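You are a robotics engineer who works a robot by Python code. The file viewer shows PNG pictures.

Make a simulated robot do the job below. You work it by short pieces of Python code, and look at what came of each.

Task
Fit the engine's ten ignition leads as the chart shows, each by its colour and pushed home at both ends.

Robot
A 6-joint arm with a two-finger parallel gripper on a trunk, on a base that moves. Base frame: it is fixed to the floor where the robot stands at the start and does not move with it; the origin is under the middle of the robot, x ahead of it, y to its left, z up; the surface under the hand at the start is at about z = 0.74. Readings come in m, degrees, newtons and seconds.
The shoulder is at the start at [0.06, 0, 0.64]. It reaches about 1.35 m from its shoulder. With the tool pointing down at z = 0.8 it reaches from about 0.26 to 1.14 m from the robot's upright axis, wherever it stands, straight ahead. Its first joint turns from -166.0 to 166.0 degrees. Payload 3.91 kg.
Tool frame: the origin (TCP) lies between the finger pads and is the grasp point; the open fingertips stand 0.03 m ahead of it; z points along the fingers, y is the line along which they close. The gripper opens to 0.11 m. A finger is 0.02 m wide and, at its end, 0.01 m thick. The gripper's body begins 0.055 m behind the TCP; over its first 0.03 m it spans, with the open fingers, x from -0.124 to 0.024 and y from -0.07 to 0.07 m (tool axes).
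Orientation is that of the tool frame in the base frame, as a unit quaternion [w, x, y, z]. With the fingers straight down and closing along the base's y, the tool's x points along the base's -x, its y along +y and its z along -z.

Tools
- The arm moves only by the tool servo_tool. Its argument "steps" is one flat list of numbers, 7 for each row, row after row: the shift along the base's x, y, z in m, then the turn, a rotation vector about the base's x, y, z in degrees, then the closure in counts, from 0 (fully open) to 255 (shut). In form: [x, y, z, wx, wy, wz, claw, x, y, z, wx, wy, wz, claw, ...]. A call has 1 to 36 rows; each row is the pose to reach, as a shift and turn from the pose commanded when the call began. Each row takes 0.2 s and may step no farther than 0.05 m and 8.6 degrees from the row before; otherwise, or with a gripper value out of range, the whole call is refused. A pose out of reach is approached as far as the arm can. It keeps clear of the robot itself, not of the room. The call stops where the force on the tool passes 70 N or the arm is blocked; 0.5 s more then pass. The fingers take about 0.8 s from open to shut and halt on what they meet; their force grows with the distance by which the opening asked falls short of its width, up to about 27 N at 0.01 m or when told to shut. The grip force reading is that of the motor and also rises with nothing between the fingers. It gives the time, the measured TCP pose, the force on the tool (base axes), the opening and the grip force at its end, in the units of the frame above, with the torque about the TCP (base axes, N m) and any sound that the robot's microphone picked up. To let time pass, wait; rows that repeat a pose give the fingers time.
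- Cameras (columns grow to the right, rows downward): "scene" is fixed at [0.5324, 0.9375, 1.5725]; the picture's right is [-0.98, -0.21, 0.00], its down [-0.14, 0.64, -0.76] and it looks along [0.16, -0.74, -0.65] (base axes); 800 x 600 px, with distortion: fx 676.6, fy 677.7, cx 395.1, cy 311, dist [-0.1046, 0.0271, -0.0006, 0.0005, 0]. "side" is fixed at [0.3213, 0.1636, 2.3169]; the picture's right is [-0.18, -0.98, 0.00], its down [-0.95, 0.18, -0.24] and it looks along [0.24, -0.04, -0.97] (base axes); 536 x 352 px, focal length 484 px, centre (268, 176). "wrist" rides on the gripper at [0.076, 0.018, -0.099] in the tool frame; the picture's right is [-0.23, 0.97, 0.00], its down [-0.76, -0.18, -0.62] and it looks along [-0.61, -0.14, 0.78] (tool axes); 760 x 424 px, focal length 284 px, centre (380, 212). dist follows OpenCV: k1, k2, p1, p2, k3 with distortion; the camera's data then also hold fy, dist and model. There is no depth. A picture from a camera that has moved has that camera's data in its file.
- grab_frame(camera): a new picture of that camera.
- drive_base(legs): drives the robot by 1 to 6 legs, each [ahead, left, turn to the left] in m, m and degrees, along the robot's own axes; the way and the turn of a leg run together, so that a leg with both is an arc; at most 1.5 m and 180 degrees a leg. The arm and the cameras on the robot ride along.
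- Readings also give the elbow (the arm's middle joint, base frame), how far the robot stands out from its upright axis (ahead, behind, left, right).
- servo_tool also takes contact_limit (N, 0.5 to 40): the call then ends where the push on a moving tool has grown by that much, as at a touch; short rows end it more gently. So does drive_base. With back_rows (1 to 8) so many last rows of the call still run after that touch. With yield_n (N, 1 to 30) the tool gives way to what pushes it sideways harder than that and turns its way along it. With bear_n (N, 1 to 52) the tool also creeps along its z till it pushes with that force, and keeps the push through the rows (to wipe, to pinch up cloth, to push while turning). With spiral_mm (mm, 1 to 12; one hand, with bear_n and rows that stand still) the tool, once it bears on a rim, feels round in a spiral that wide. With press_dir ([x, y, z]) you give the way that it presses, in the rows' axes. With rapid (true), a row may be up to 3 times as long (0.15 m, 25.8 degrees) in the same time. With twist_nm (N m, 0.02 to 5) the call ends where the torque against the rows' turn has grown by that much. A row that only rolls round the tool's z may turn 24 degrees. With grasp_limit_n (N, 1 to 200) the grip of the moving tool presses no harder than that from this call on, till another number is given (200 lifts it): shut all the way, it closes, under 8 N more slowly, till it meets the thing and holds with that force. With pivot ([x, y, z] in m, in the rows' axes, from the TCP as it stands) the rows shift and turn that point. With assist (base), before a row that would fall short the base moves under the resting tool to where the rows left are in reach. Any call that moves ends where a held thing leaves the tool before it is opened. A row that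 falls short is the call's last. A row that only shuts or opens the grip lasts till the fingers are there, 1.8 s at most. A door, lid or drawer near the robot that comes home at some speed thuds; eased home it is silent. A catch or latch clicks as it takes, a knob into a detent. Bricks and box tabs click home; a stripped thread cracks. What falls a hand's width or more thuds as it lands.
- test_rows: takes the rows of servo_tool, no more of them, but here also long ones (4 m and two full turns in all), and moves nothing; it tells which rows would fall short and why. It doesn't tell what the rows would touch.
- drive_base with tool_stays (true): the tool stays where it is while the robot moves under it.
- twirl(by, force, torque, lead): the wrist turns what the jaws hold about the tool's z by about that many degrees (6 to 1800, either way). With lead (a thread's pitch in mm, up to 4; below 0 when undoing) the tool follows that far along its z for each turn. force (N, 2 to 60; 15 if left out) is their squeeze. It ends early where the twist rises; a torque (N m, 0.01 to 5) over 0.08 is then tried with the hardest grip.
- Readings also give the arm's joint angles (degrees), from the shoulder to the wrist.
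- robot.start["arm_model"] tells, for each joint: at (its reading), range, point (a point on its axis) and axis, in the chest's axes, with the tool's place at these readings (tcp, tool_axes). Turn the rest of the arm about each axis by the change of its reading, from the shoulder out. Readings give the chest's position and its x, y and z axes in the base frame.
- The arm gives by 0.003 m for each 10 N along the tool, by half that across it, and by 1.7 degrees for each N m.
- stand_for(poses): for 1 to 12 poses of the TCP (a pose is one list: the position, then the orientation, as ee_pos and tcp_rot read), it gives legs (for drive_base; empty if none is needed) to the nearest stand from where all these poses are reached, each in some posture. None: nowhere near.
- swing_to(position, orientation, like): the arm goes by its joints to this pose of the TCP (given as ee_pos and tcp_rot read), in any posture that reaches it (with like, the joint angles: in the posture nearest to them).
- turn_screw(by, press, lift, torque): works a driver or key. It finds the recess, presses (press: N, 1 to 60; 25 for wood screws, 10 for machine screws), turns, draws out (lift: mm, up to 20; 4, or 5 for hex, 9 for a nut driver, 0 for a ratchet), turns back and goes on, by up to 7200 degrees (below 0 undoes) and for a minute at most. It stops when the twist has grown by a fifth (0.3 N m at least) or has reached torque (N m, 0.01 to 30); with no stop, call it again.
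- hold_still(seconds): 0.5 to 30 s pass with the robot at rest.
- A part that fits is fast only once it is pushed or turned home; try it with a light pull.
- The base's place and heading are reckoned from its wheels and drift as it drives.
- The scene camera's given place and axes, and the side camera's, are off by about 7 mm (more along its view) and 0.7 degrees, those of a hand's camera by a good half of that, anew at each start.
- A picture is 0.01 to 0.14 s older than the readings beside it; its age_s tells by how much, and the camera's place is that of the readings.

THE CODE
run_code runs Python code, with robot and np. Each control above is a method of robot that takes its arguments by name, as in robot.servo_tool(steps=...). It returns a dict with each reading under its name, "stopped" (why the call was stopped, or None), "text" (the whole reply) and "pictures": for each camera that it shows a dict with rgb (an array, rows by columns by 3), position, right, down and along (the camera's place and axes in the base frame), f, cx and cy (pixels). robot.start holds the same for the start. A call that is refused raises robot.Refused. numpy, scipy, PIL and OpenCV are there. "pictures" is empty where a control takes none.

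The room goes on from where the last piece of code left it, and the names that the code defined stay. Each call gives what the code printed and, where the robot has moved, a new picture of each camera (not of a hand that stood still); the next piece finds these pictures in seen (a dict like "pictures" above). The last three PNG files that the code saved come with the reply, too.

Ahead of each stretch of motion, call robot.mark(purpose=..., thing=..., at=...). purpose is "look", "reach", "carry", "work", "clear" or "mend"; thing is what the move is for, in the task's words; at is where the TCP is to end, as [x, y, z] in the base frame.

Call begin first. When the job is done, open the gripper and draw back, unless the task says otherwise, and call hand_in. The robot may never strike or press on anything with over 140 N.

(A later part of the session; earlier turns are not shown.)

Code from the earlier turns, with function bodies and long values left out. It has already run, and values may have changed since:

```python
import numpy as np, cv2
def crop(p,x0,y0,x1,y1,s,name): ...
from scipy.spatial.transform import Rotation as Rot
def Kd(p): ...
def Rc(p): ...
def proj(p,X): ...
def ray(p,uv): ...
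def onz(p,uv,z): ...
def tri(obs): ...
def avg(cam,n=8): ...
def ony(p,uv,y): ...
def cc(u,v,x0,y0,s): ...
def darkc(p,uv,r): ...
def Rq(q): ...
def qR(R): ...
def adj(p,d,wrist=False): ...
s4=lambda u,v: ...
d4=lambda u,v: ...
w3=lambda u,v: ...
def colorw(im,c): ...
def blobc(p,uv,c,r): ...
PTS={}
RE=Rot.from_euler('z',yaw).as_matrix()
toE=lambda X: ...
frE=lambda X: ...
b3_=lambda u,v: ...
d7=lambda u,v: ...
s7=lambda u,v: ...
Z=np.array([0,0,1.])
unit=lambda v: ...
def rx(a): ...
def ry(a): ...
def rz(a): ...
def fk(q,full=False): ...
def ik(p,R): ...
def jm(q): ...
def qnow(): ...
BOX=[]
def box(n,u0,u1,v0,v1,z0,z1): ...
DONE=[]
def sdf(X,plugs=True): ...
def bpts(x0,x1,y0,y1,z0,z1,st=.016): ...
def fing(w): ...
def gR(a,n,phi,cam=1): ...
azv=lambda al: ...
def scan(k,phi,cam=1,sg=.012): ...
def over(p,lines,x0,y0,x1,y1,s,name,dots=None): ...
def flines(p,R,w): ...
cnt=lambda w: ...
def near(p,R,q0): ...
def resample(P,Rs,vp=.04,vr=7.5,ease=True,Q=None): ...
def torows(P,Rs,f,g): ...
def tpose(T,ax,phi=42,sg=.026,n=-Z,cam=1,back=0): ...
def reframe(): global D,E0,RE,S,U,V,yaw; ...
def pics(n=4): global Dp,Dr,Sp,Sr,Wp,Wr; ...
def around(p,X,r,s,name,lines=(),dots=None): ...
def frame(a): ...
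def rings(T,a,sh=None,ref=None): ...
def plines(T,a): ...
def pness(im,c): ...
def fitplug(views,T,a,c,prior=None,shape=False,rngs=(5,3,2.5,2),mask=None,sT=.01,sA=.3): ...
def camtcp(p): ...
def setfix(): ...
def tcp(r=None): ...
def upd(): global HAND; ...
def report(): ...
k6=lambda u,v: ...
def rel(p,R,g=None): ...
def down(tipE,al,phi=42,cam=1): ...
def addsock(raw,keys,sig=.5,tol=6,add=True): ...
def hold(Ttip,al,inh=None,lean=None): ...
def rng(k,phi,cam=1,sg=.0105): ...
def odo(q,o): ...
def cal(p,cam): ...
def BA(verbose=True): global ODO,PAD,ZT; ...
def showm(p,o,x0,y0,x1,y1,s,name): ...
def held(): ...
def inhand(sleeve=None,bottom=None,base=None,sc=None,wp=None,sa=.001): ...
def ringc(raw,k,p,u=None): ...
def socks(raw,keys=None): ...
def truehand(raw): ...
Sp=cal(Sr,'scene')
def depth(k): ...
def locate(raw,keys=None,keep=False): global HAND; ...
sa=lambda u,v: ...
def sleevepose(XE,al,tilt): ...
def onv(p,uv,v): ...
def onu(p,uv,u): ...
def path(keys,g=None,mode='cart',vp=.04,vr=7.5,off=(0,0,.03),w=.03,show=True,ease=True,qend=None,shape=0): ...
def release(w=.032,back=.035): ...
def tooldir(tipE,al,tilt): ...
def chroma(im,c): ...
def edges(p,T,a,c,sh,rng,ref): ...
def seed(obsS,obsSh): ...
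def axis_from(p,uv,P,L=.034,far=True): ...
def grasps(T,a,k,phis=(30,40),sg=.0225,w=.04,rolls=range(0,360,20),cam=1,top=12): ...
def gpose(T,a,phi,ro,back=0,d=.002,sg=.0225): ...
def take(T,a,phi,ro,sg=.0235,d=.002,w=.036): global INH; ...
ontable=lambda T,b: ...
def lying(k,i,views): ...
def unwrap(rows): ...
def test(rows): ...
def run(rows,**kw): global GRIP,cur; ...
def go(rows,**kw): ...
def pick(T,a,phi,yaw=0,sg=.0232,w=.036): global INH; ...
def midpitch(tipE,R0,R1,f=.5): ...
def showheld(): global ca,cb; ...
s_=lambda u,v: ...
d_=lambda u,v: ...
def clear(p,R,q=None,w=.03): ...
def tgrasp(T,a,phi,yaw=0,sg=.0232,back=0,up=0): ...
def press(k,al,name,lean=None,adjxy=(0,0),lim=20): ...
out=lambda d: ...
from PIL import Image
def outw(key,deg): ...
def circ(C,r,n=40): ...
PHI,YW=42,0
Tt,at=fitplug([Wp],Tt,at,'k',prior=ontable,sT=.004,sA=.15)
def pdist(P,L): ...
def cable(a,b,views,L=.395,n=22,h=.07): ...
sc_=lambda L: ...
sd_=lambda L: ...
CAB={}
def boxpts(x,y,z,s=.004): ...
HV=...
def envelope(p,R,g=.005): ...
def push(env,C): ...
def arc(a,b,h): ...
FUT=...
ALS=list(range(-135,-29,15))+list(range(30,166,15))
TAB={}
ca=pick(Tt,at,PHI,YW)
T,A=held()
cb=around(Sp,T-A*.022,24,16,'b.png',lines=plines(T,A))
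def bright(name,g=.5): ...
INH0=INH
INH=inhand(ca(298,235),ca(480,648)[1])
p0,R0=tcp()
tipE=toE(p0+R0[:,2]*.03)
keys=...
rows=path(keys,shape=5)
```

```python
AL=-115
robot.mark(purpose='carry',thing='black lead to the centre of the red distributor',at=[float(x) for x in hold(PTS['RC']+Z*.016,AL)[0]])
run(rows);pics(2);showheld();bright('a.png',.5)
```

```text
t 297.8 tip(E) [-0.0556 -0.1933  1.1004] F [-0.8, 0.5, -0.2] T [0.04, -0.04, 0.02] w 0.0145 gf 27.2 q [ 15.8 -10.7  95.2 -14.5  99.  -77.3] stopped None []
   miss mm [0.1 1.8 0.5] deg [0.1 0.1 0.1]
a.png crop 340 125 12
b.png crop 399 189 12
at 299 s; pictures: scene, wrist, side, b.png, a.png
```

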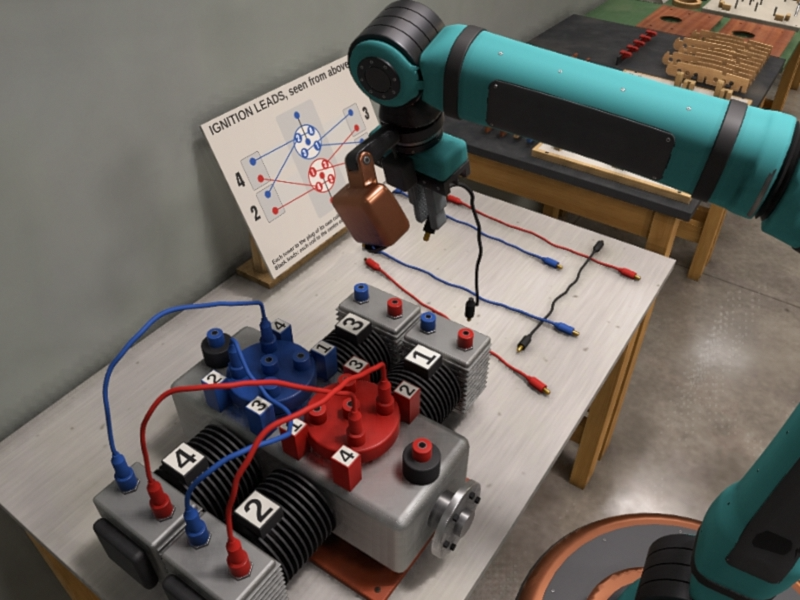

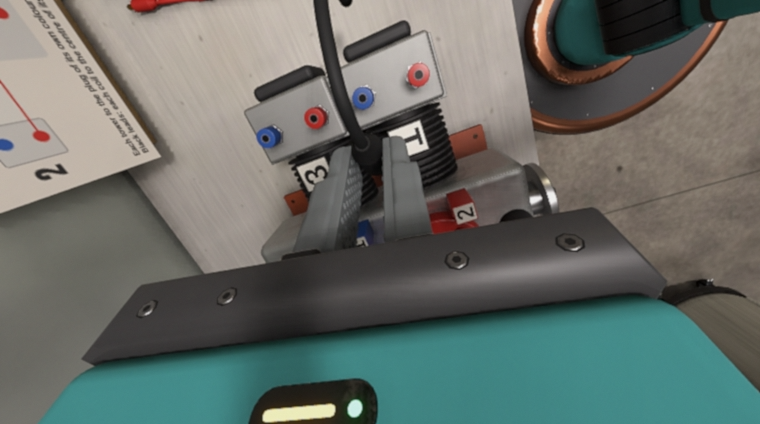

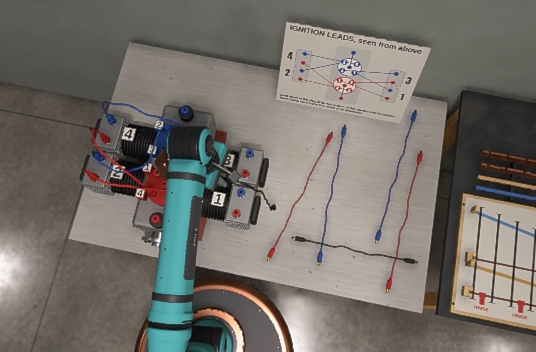

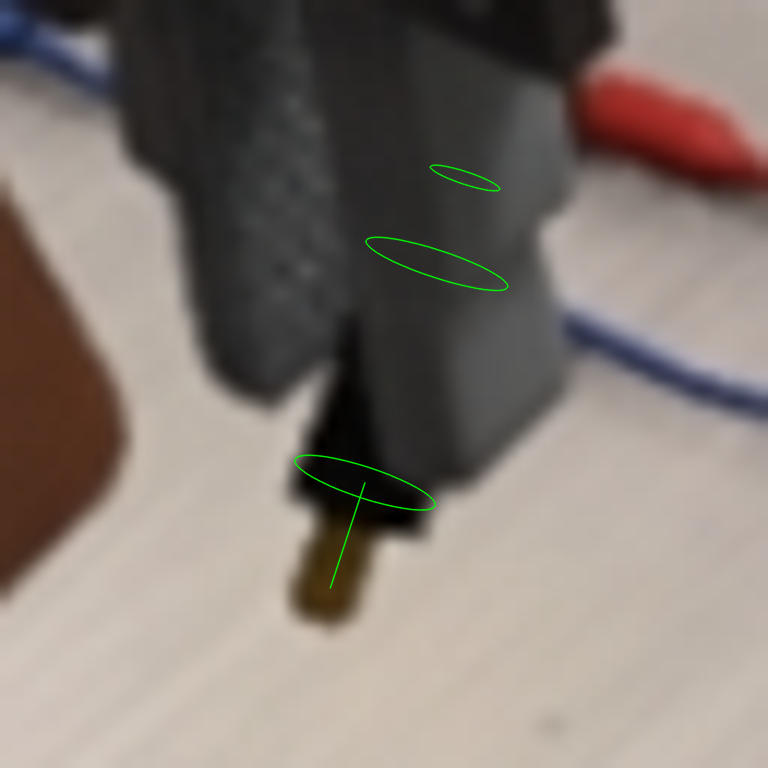

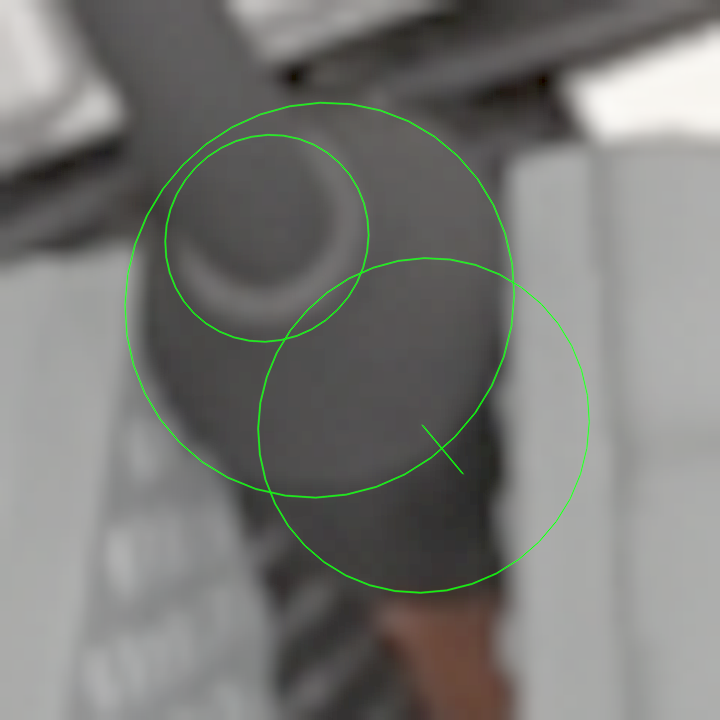

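```python
INH=inhand(ca(266,229),ca(430,598)[1],base=INH0,sc=[(Sp,.012,cb(358,510)),(Sp,.0,cb(320,626))],sa=.0015)
pics(2);crop(Sp,420,170,520,350,6,'a.png');crop(Dp,220,160,300,240,10,'b.png')
```

```text
inhand d [2.2 1.9] tilt -0.2 scene off [-0.   0.9 -1.3] res [ 0.4 -0.   0.1 -0.1  0.8  0.2 -1.4] [-0.0151 -0.      0.0502] [-0.6723 -0.      0.7403]
at 302 s; pictures: a.png, b.png
```

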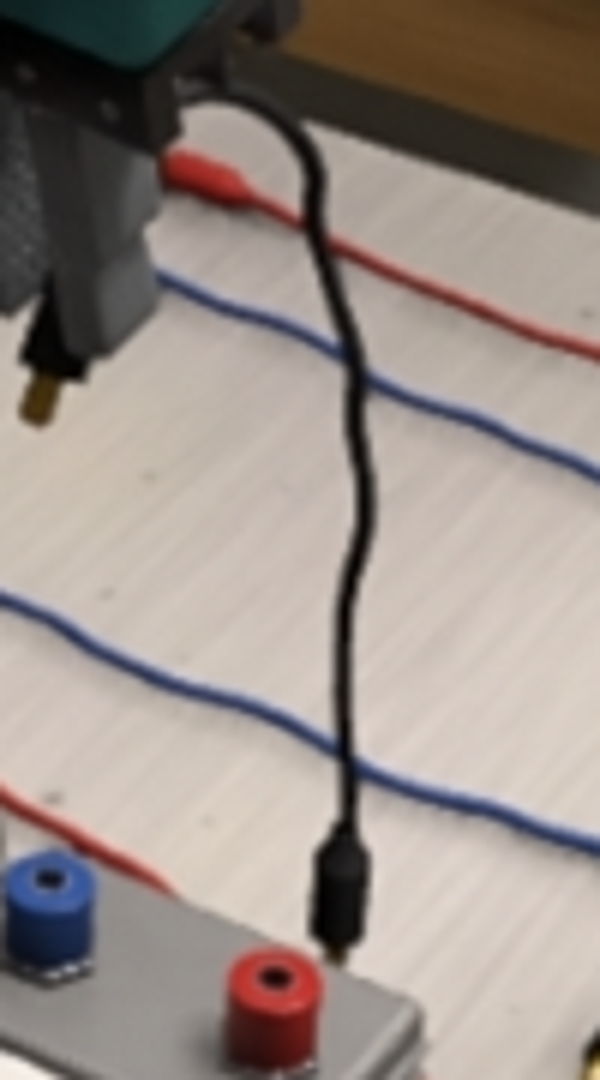

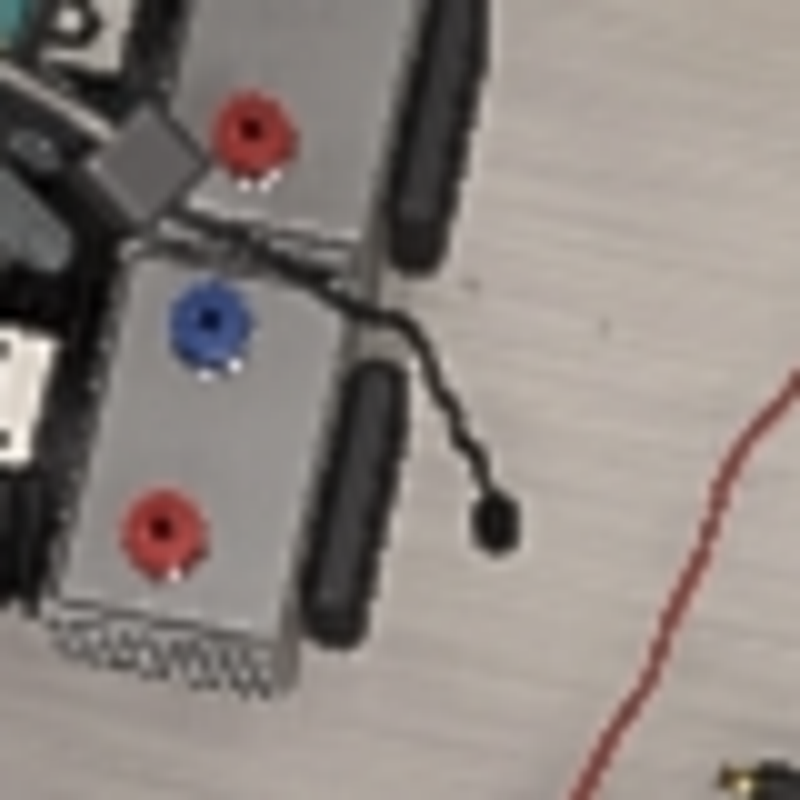

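```python
X,e=tri([(Sp,cc(340,890,420,170,6)),(Dp,cc(496,518,220,160,10))]);print(toE(X),e)
def pinpose(pinE,al,tilt):
    R=gR(-Z,azv(al),tilt);return frE(pinE)-R@INH[0],R
def cabcheck(rows,n=2):
    p0,R0=tcp()
    for i in list(range(0,len(rows),n))+[len(rows)-1]:
        r=rows[i];p=p0+r[:3];R=Rot.from_rotvec(np.radians(r[3:6])).as_matrix()@R0;e=envelope(p,R)
        d={k:push(e,C) for k,C in CAB.items()};print(i+1,np.round(toE(p+R@INH[0]),3),' '.join('%s:%.0f'%(k,v*1000) for k,v in d.items() if v>0))
keys=[pinpose([-.062,-.13,1.045],258,14),pinpose([-.064,-.06,1.01],248,16),pinpose([-.066,-.012,.985],244,28),hold(PTS['RC']+Z*.015,AL)]
rows=path(keys,vp=.02,vr=5,shape=2,w=.015);cabcheck(rows)
```

```text
[-0.0721 -0.3156  0.8598] [array([-0.6, -0.2]), array([0. , 0.3])]
rows 15 joint margin 1 min|J6| 98 end [-10.   3.  99. -23. 114. -35.] hand 0.050 copper/post @15 fingers 0.013 plugR4 @15
1 [-0.056 -0.176  1.072] 
3 [-0.06  -0.144  1.053] 
5 [-0.063 -0.111  1.035] 
7 [-0.064 -0.078  1.018] 
9 [-0.065 -0.046  1.003] 
11 [-0.066 -0.018  0.989] 
13 [-0.067 -0.003  0.972] R4:18
15 [-0.068 -0.     0.959] R4:25
15 [-0.068 -0.     0.959] R4:25
at 302 s; pictures: none, as the robot has not moved
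```

```python
AL=-114
keys=[pinpose([-.062,-.135,1.035],258,14),pinpose([-.064,-.06,1.005],248,16),pinpose([-.066,-.012,.983],244,28),hold(PTS['RC']+Z*.013,AL)]
rows=path(keys,vp=.02,vr=5,shape=2,w=.015);go(rows);pics(3);o=locate(Wr);Wp=cal(Wr,'wrist');depth('RC');showheld();bright('a.png',.5);crop(Dp,140,140,290,240,9,'c.png')
```

```text
rows 15 joint margin 2 min|J6| 97 end [-11.   3. 100. -23. 113. -35.] hand 0.049 copper/post @15 fingers 0.013 plugR4 @15
every row is in reach
t 306.0 tip(E) [-0.0673  0.0014  0.9811] F [0.2, -0.8, -0.6] T [0.04, -0.03, 0.02] w 0.0145 gf 27.0 q [-10.6   2.2 100.1 -23.6 112.6 -35.4] stopped None []
   miss mm [-0.9 -0.5 -1.1] deg [-0.  -0.2  0.3]
{'B1': [-1.0, -2.2], 'R3': [-1.8, -2.1], 'R1': [-1.5, -2.2], 'b3': [0.5, -1.2], 'r3': [-0.2, -1.2]}
pose fix mm [0.5 1.8 0.1] res px 0.43
depth -11.9 mm, off [-0.   1.1]
a.png crop 341 125 12
b.png crop 317 353 12
at 306 s; pictures: scene, wrist, side, b.png, a.png, c.png
```

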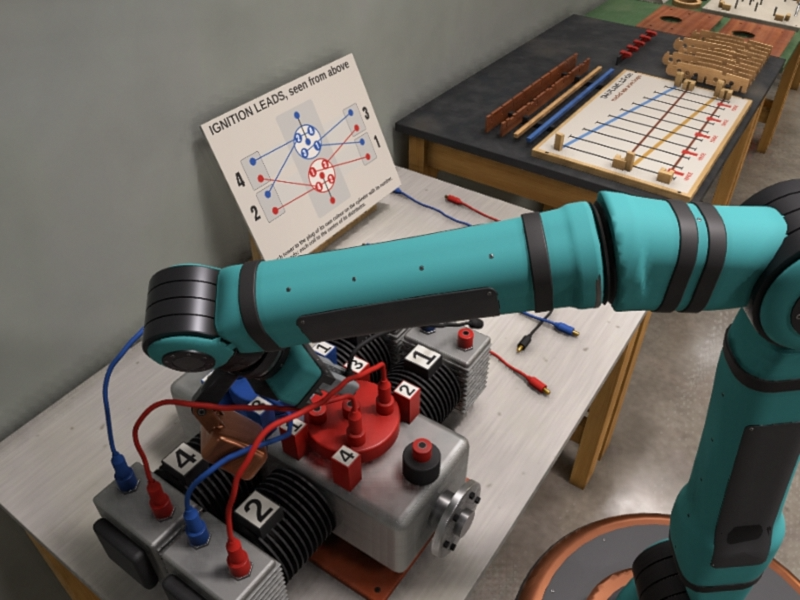

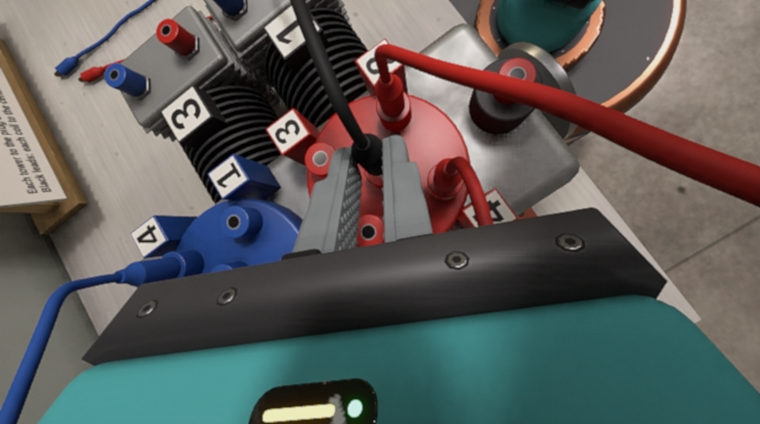

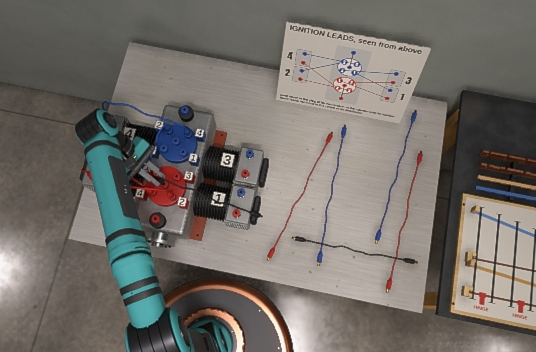

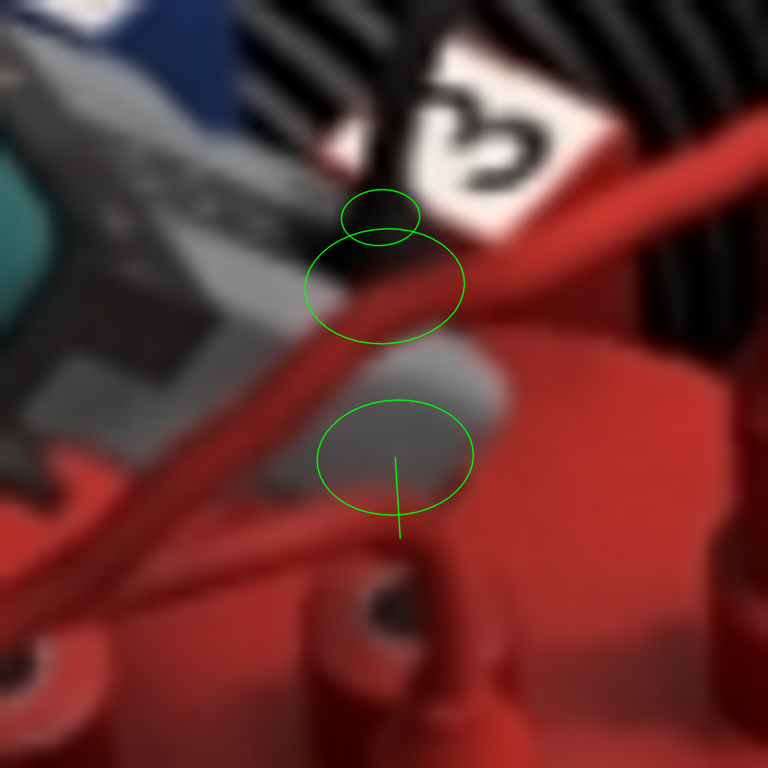

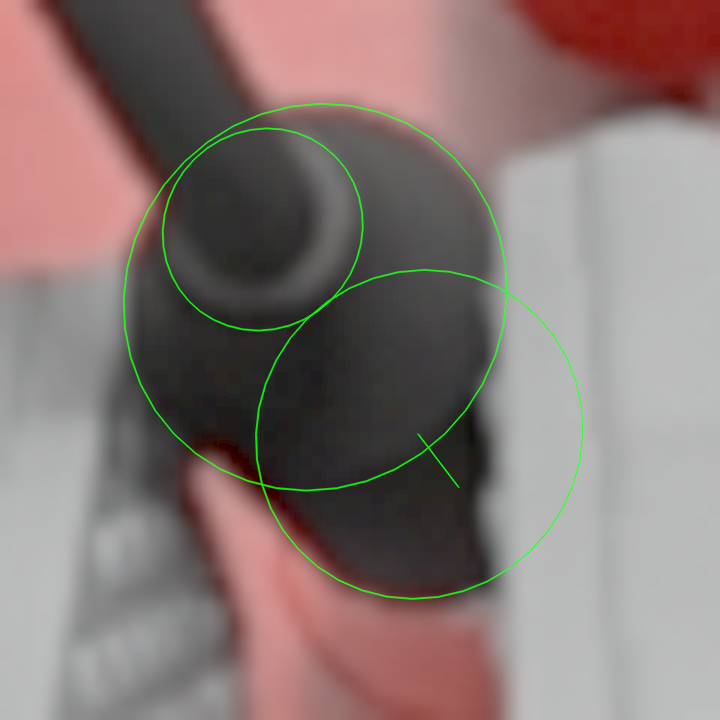

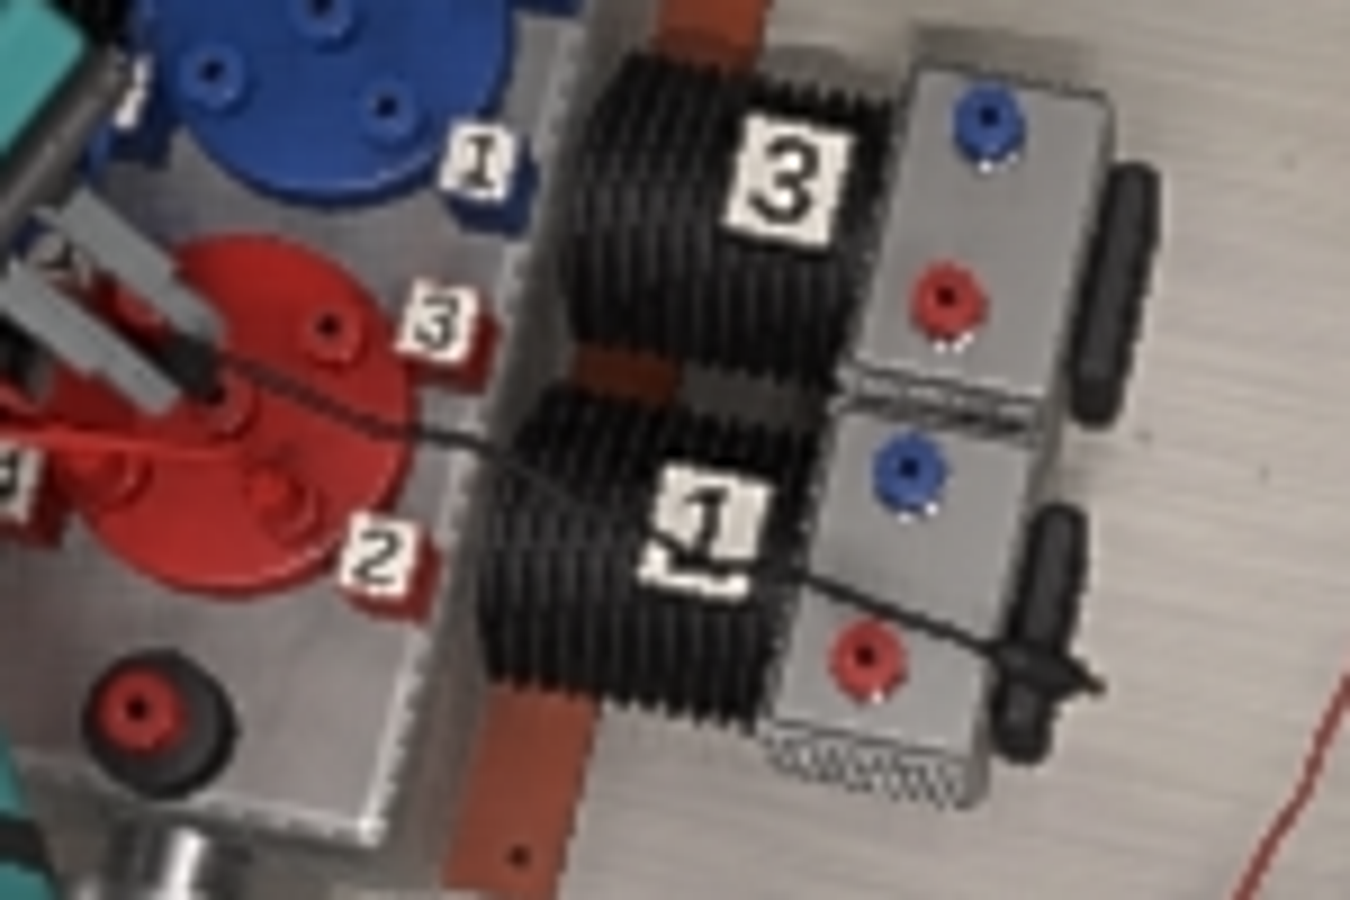

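```python
ok=press('RC',AL,'black lead into the centre of the red distributor');pics(4)
crop(Sp,100,300,420,560,4,'a.png');crop(Dp,230,190,280,235,20,'b.png');crop(Sp,430,300,510,360,14,'c.png')
```

```text
t 308.1 tip(E) [-0.0652  0.0017  0.9571] F [-0.8, 2.3, 18.0] T [-0.19, 0.31, -0.05] w 0.0145 gf 27.0 q [-10.4   3.1 101.9 -23.2 111.2 -34.2] stopped None ['heard: snap']
   miss mm [ 1.8 -1.   5.6] deg [-0.4  0.7 -0.4]
depth 12.1 mm, off [ 1.  -1.3]
t 308.8 tip(E) [-0.0674  0.0004  0.9578] F [-3.0, 1.6, -6.1] T [0.18, -0.05, -0.06] w 0.0145 gf 26.7 q [-10.3   2.8 102.  -22.9 110.9 -34.4] stopped None []
   miss mm [-2.6 -0.5 -7.4] deg [ 0.5 -0.2  0. ]
depth 11.4 mm, off [-1.4 -1.4]
HOME
at 309 s; pictures: scene, wrist, side, a.png, b.png, c.png
```

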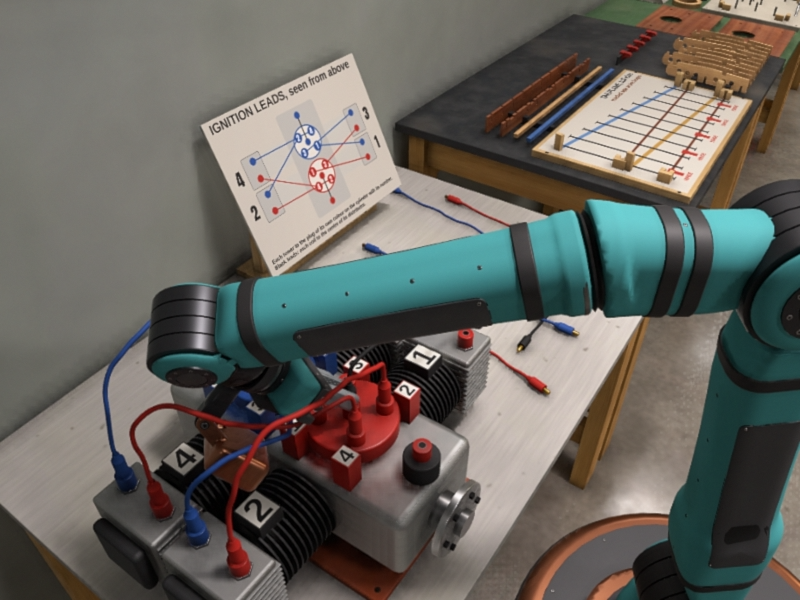

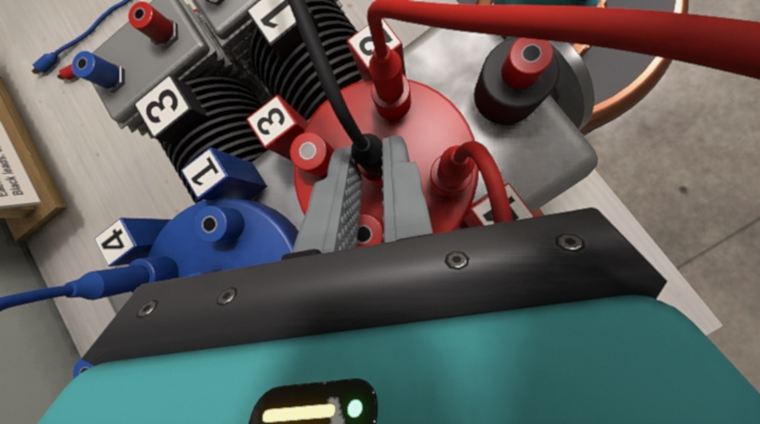

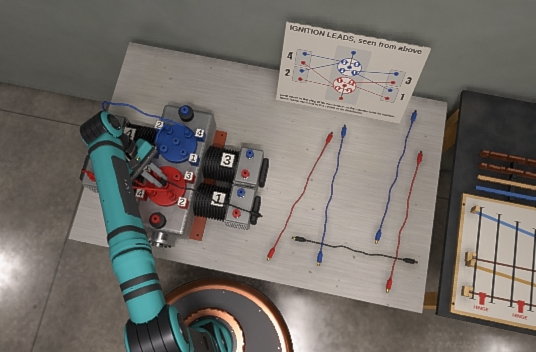

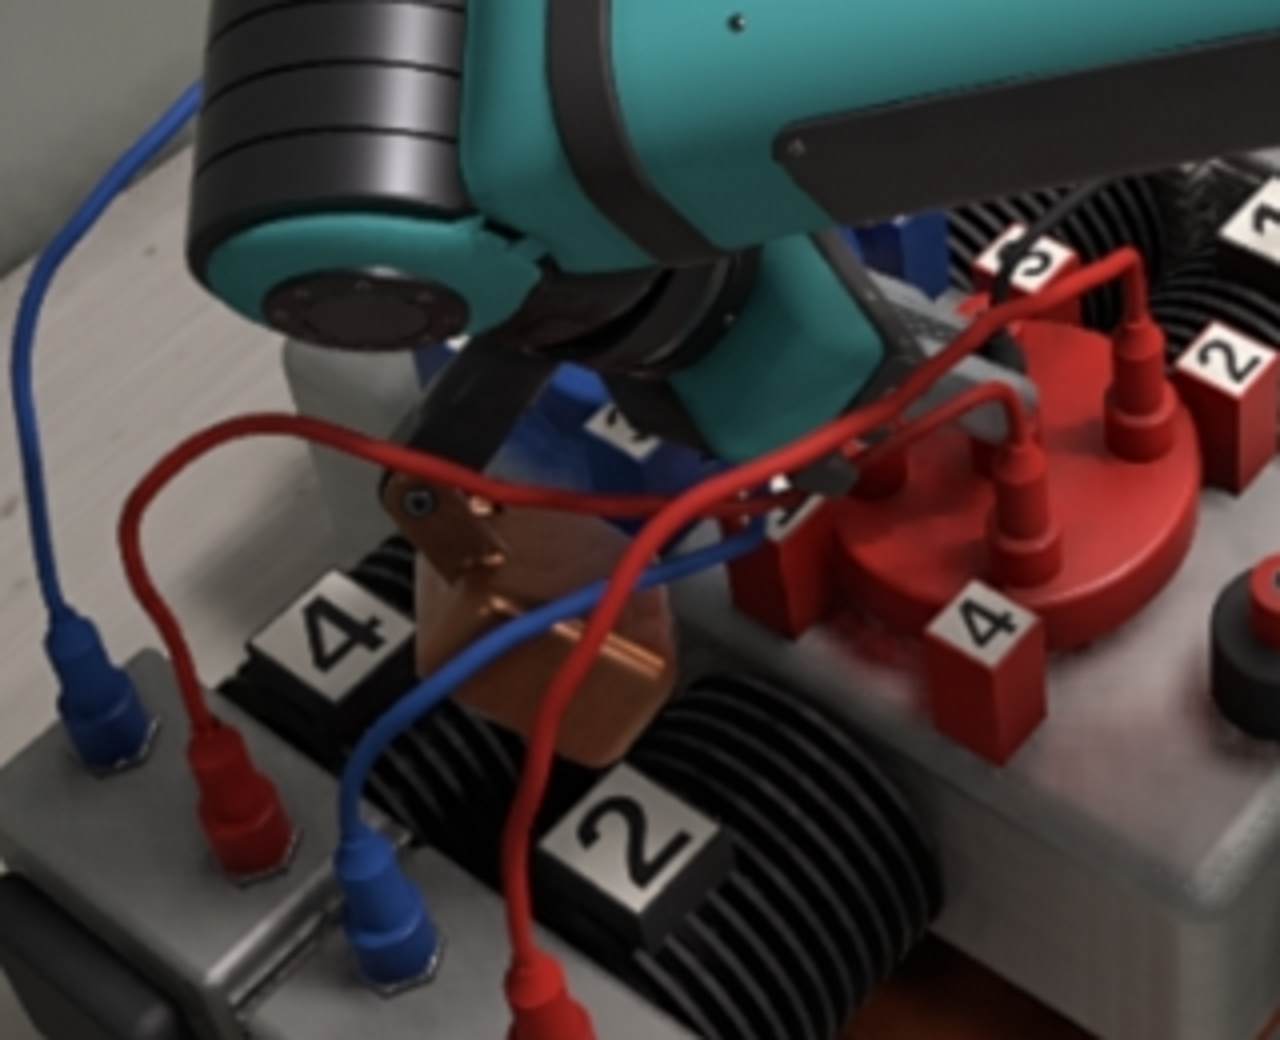

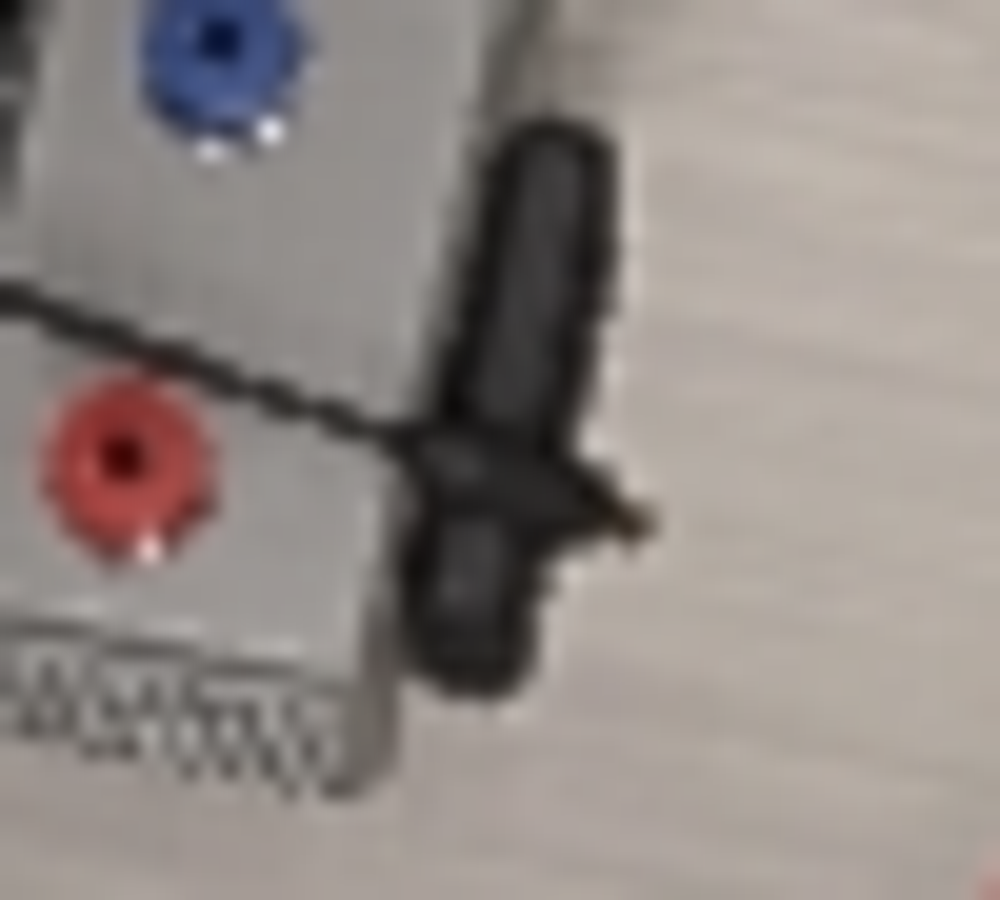

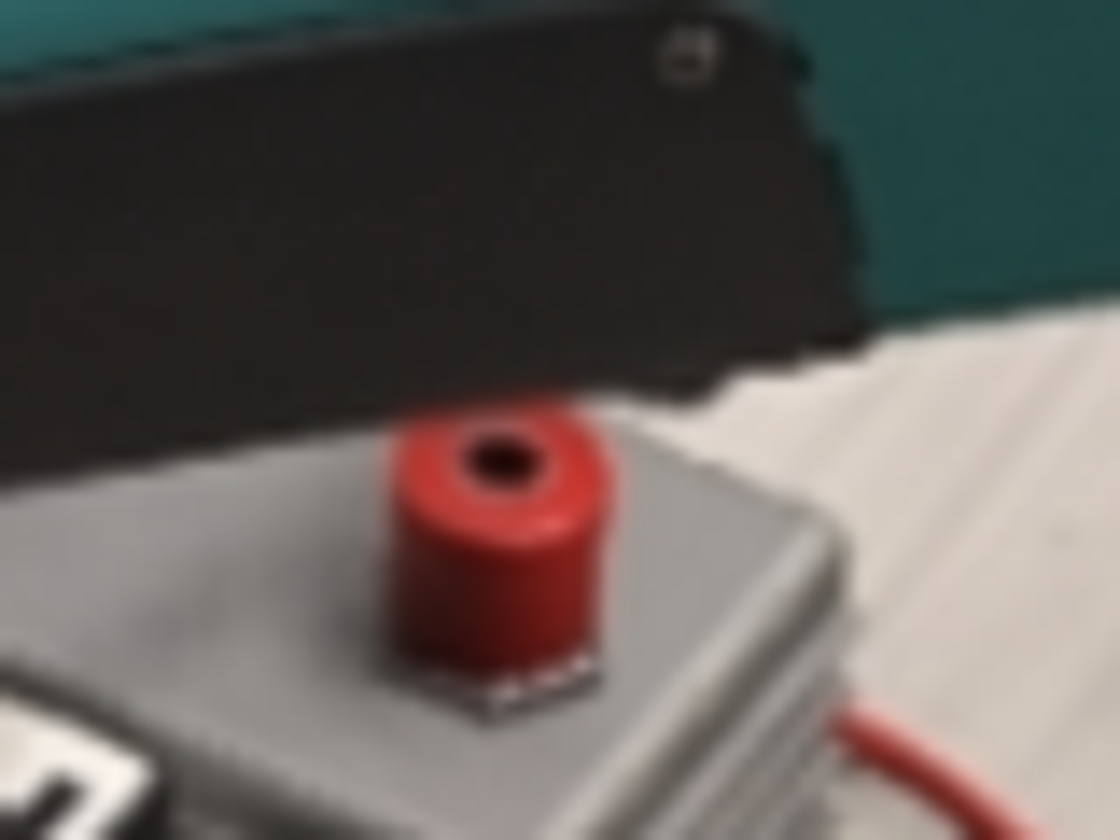

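```python
D1=Dp
s_=onz(Dp,cc(415,445,230,190,20),.893);ag=axis_from(Dp,cc(650,530,230,190,20),s_,L=.046);print(toE(s_),ag@RE)
Tg=s_+ag*.046;print(toE(Tg))
Ck=arc('RC','r1',.0)
for phi in (42,48,54):
    p,R=gpose(Tg,ag,phi,-Z);q=ik(p,R)[0];print(phi,np.round(q),clear(p,R,q,.036),R[:,2]@RE,'cam',toE(p+R@np.array([.076,.018,-.115])))
    for al in (60,75,90):
        R=gR(-Z,azv(al),phi);p=PTS['Rcoil']+Z*.0105-R[:,2]*.03;q=ik(p,R)[0];print('    ',al,np.round(q),clear(p,R,q))
print([ (n,np.round(c-h,3),np.round(c+h,3)) for n,c,h in BOX if '1' in n])
```

```text
[-0.0898 -0.2615  0.893 ] [-0.0118 -0.7754 -0.6314]
[-0.0903 -0.2972  0.864 ]
42 [ 29. -14. 121.  -9.  72.  87.] (np.float64(0.0434), 'body/r1', np.float64(0.0036), 'head1') [-0.0023 -0.1538 -0.9881] cam [-0.0705 -0.1813  1.0082]
     60 [ 11. -31. 131.  37.  56. 117.] (np.float64(0.0656), 'body/plugR2', np.float64(0.0065), 'Rcoil')
     75 [ 15. -27. 129.  42.  67.  99.] (np.float64(0.0525), 'body/plugR2', np.float64(0.0065), 'Rcoil')
     90 [ 17. -23. 126.  43.  77.  85.] (np.float64(0.0382), 'body/plugR2', np.float64(0.0065), 'Rcoil')
48 [ 32. -14. 121.  -3.  73.  82.] (np.float64(0.0491), 'body/r1', np.float64(0.0045), 'head1') [-0.0008 -0.0497 -0.9988] cam [-0.0708 -0.1956  1.0177]
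     60 [ 14. -32. 133.  46.  55. 109.] (np.float64(0.0646), 'copper/case', np.float64(0.0058), 'Rcoil')
     75 [ 18. -28. 131.  50.  67.  93.] (np.float64(0.054), 'body/plugR2', np.float64(0.0058), 'Rcoil')
     90 [ 20. -23. 128.  49.  78.  80.] (np.float64(0.0369), 'copper/barrel1', np.float64(0.0058), 'Rcoil')
54 [ 36. -13. 120.   3.  74.  77.] (np.float64(0.055), 'body/r1', np.float64(0.0051), 'head1') [ 0.0008  0.055  -0.9985] cam [-0.071  -0.2108  1.0256]
     60 [ 17. -33. 136.  54.  54. 101.] (np.float64(0.0541), 'copper/case', np.float64(0.0052), 'Rcoil')
     75 [ 21. -28. 133.  57.  68.  87.] (np.float64(0.0483), 'copper/head1', np.float64(0.0052), 'Rcoil')
     90 [ 22. -23. 130.  55.  80.  76.] (np.float64(0.0252), 'copper/barrel1', np.float64(0.0052), 'Rcoil')
[('head1', array([-0.132, -0.263,  0.765]), array([-0.012, -0.188,  0.888])), ('cover1', array([-0.117, -0.279,  0.785]), array([-0.027, -0.26 ,  0.868])), ('barrel1', array([-0.128, -0.19 ,  0.77 ]), array([-0.016, -0.08 ,  0.86 ])), ('barrel1', array([-0.107, -0.19 ,  0.77 ]), array([-0.037, -0.08 ,  0.881])), ('lab1', array([-0.092, -0.18 ,  0.87 ]), array([-0.052, -0.14 ,  0.896]))]
at 309 s; pictures: none, as the robot has not moved
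```

```python
PHI=46
k0=release(w=.028);p,R=tcp();tipE=toE(p+R[:,2]*.03);bk=toE(p-R[:,2]*.0)-toE(p+R[:,2]*.03)
keys=[tooldir(tipE+bk*.8+[0,0,.006],246,36),tooldir([-.055,.022,1.04],244,16),tooldir([-.05,-.02,1.11],225,3),tooldir([-.06,-.17,1.10],165,0),tooldir([-.085,-.275,1.01],108,-3),gpose(Tg,ag,PHI,-Z,.045)]
rows=path(keys,g=lambda f:cnt(.028+.01*np.clip(f*3-.6,0,1)),mode='joint',w=.03);cabcheck(rows,3)
robot.mark(purpose='reach',thing='free plug of the black lead of the red distributor',at=[float(x) for x in gpose(Tg,ag,PHI,-Z)[0]]);test(rows)
```

```text
t 309.5 tip(E) [-0.0659 -0.0003  0.9582] F [0.3, -0.2, 0.8] T [0.06, 0.01, -0.01] w 0.0284 gf 0.0 q [-10.1   2.8 101.9 -22.8 110.9 -34.6] stopped None []
   miss mm [ 1.  -1.3  2.4] deg [ 0.2 -0.3  0. ]
rows 27 joint margin 5 min|J6| 77 end [ 31. -15. 117.  -5.  77.  83.] hand 0.046 copper/plugb2 @1 fingers 0.006 plugRC @1
1 [-0.062  0.009  0.947] R4:30
4 [-0.051  0.03   1.013] R4:8
7 [-0.041 -0.004  1.087] 
10 [-0.036 -0.061  1.088] 
13 [-0.039 -0.123  1.085] 
16 [-0.046 -0.18   1.079] 
19 [-0.058 -0.236  1.058] 
22 [-0.073 -0.281  1.018] 
25 [-0.086 -0.292  0.945] 
27 [-0.09  -0.291  0.903] 
every row is in reach
at 310 s; pictures: scene, wrist, side
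```

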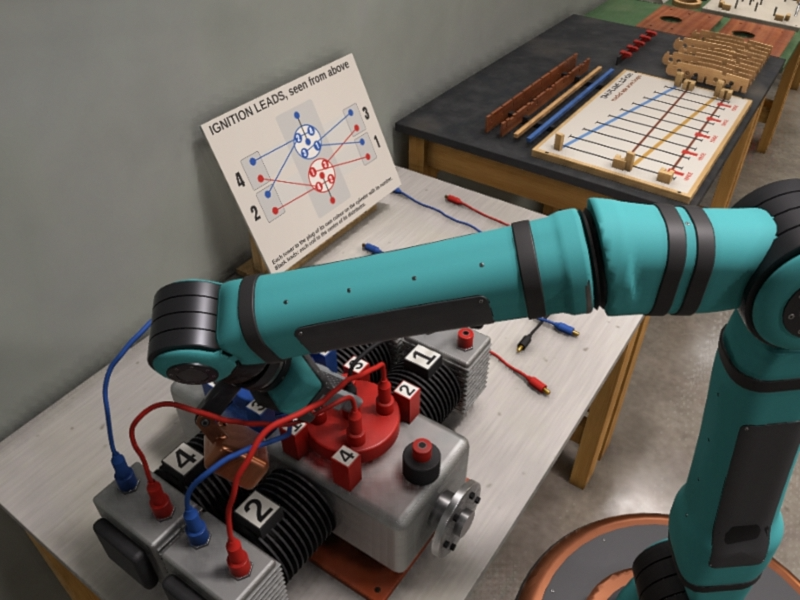

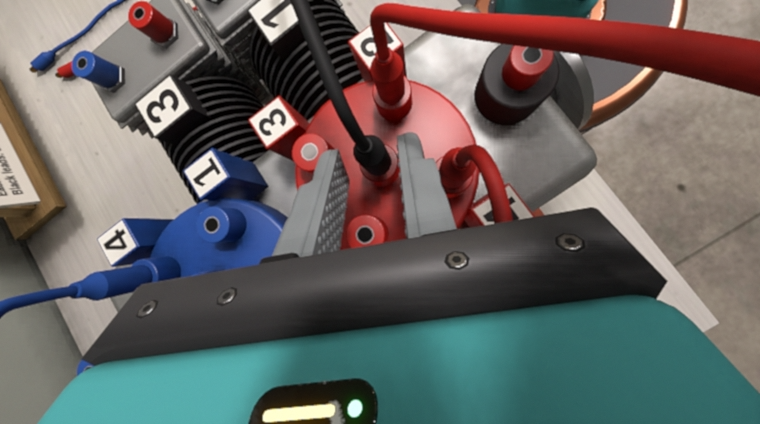

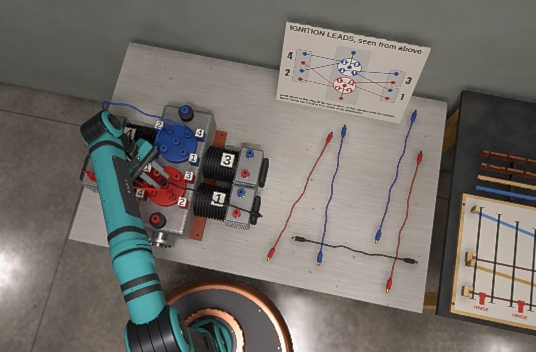

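```python
rows=path(keys[:2],mode='joint',w=.028,vp=.025,vr=6);run(rows);pics(2);crop(Sp,100,240,420,560,3,'a.png')
```

```text
rows 6 joint margin 5 min|J6| 102 end [ -6.  -3.  94.  -9. 102. -36.] hand 0.043 copper/plugb2 @1 fingers 0.004 plugRC @1
t 311.4 tip(E) [-0.0557  0.0228  1.0404] F [0.8, -1.2, -1.3] T [-0.08, 0.07, 0.01] w 0.0284 gf 0.1 q [ -6.6  -3.1  94.4 -10.1 101.9 -35.9] stopped None ['heard: pop']
   miss mm [-0.3  1.3  0.3] deg [-0.6  0.2  0. ]
at 313 s; pictures: scene, wrist, side, a.png
```

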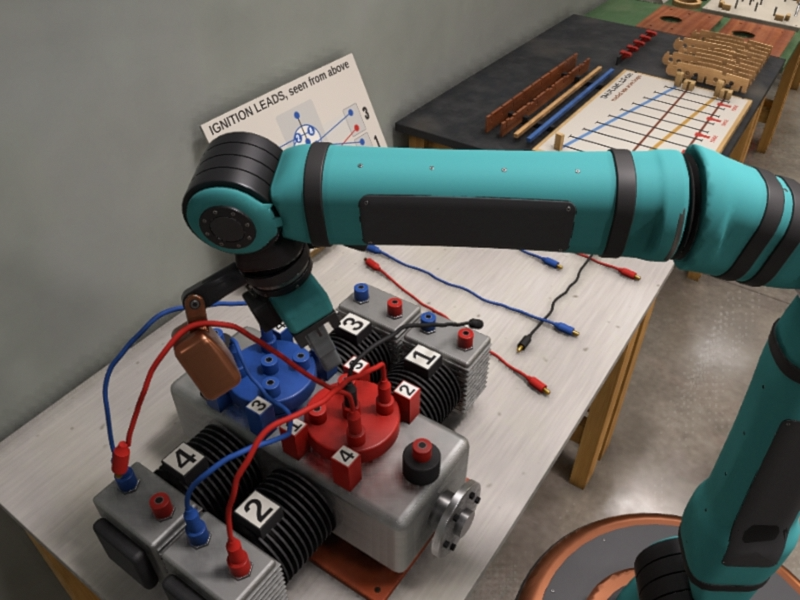

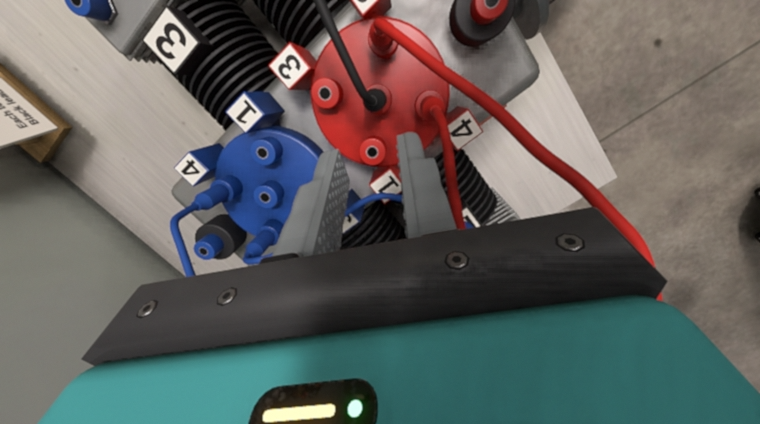

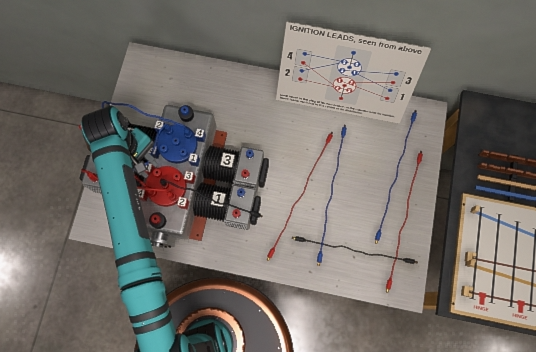

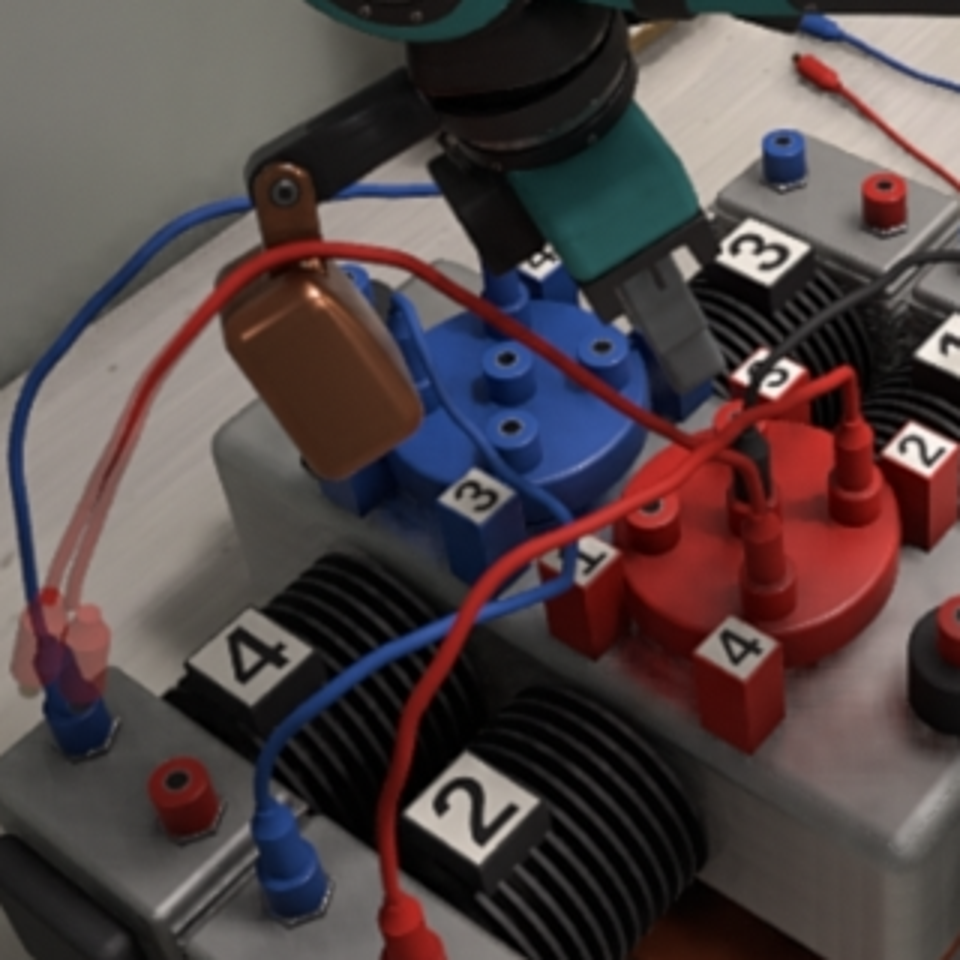

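```python
DONE.remove('r4');pics(4)
p,R=tcp()
def boxlines(x,y,z):
    L=[]
    for a in x:
        L.append(np.array([[a,y[0],z[0]],[a,y[1],z[0]],[a,y[1],z[1]],[a,y[0],z[1]],[a,y[0],z[0]]]))
    for b in y:
        for c in z: L.append(np.array([[x[0],b,c],[x[1],b,c]]))
    return [l@R.T+p for l in L]
over(Sp,boxlines((-.125,-.083),(-.033,.033),(-.13,-.055)),90,260,330,530,5,'a.png')
crop(Dp,60,90,200,210,9,'b.png');crop(Sp,150,270,290,410,9,'c.png')
print(np.round(R.T@RE,2))
```

```text
[[-0.42 -0.86  0.28]
 [-0.9   0.44 -0.01]
 [-0.12 -0.26 -0.96]]
at 317 s; pictures: a.png, b.png, c.png
```

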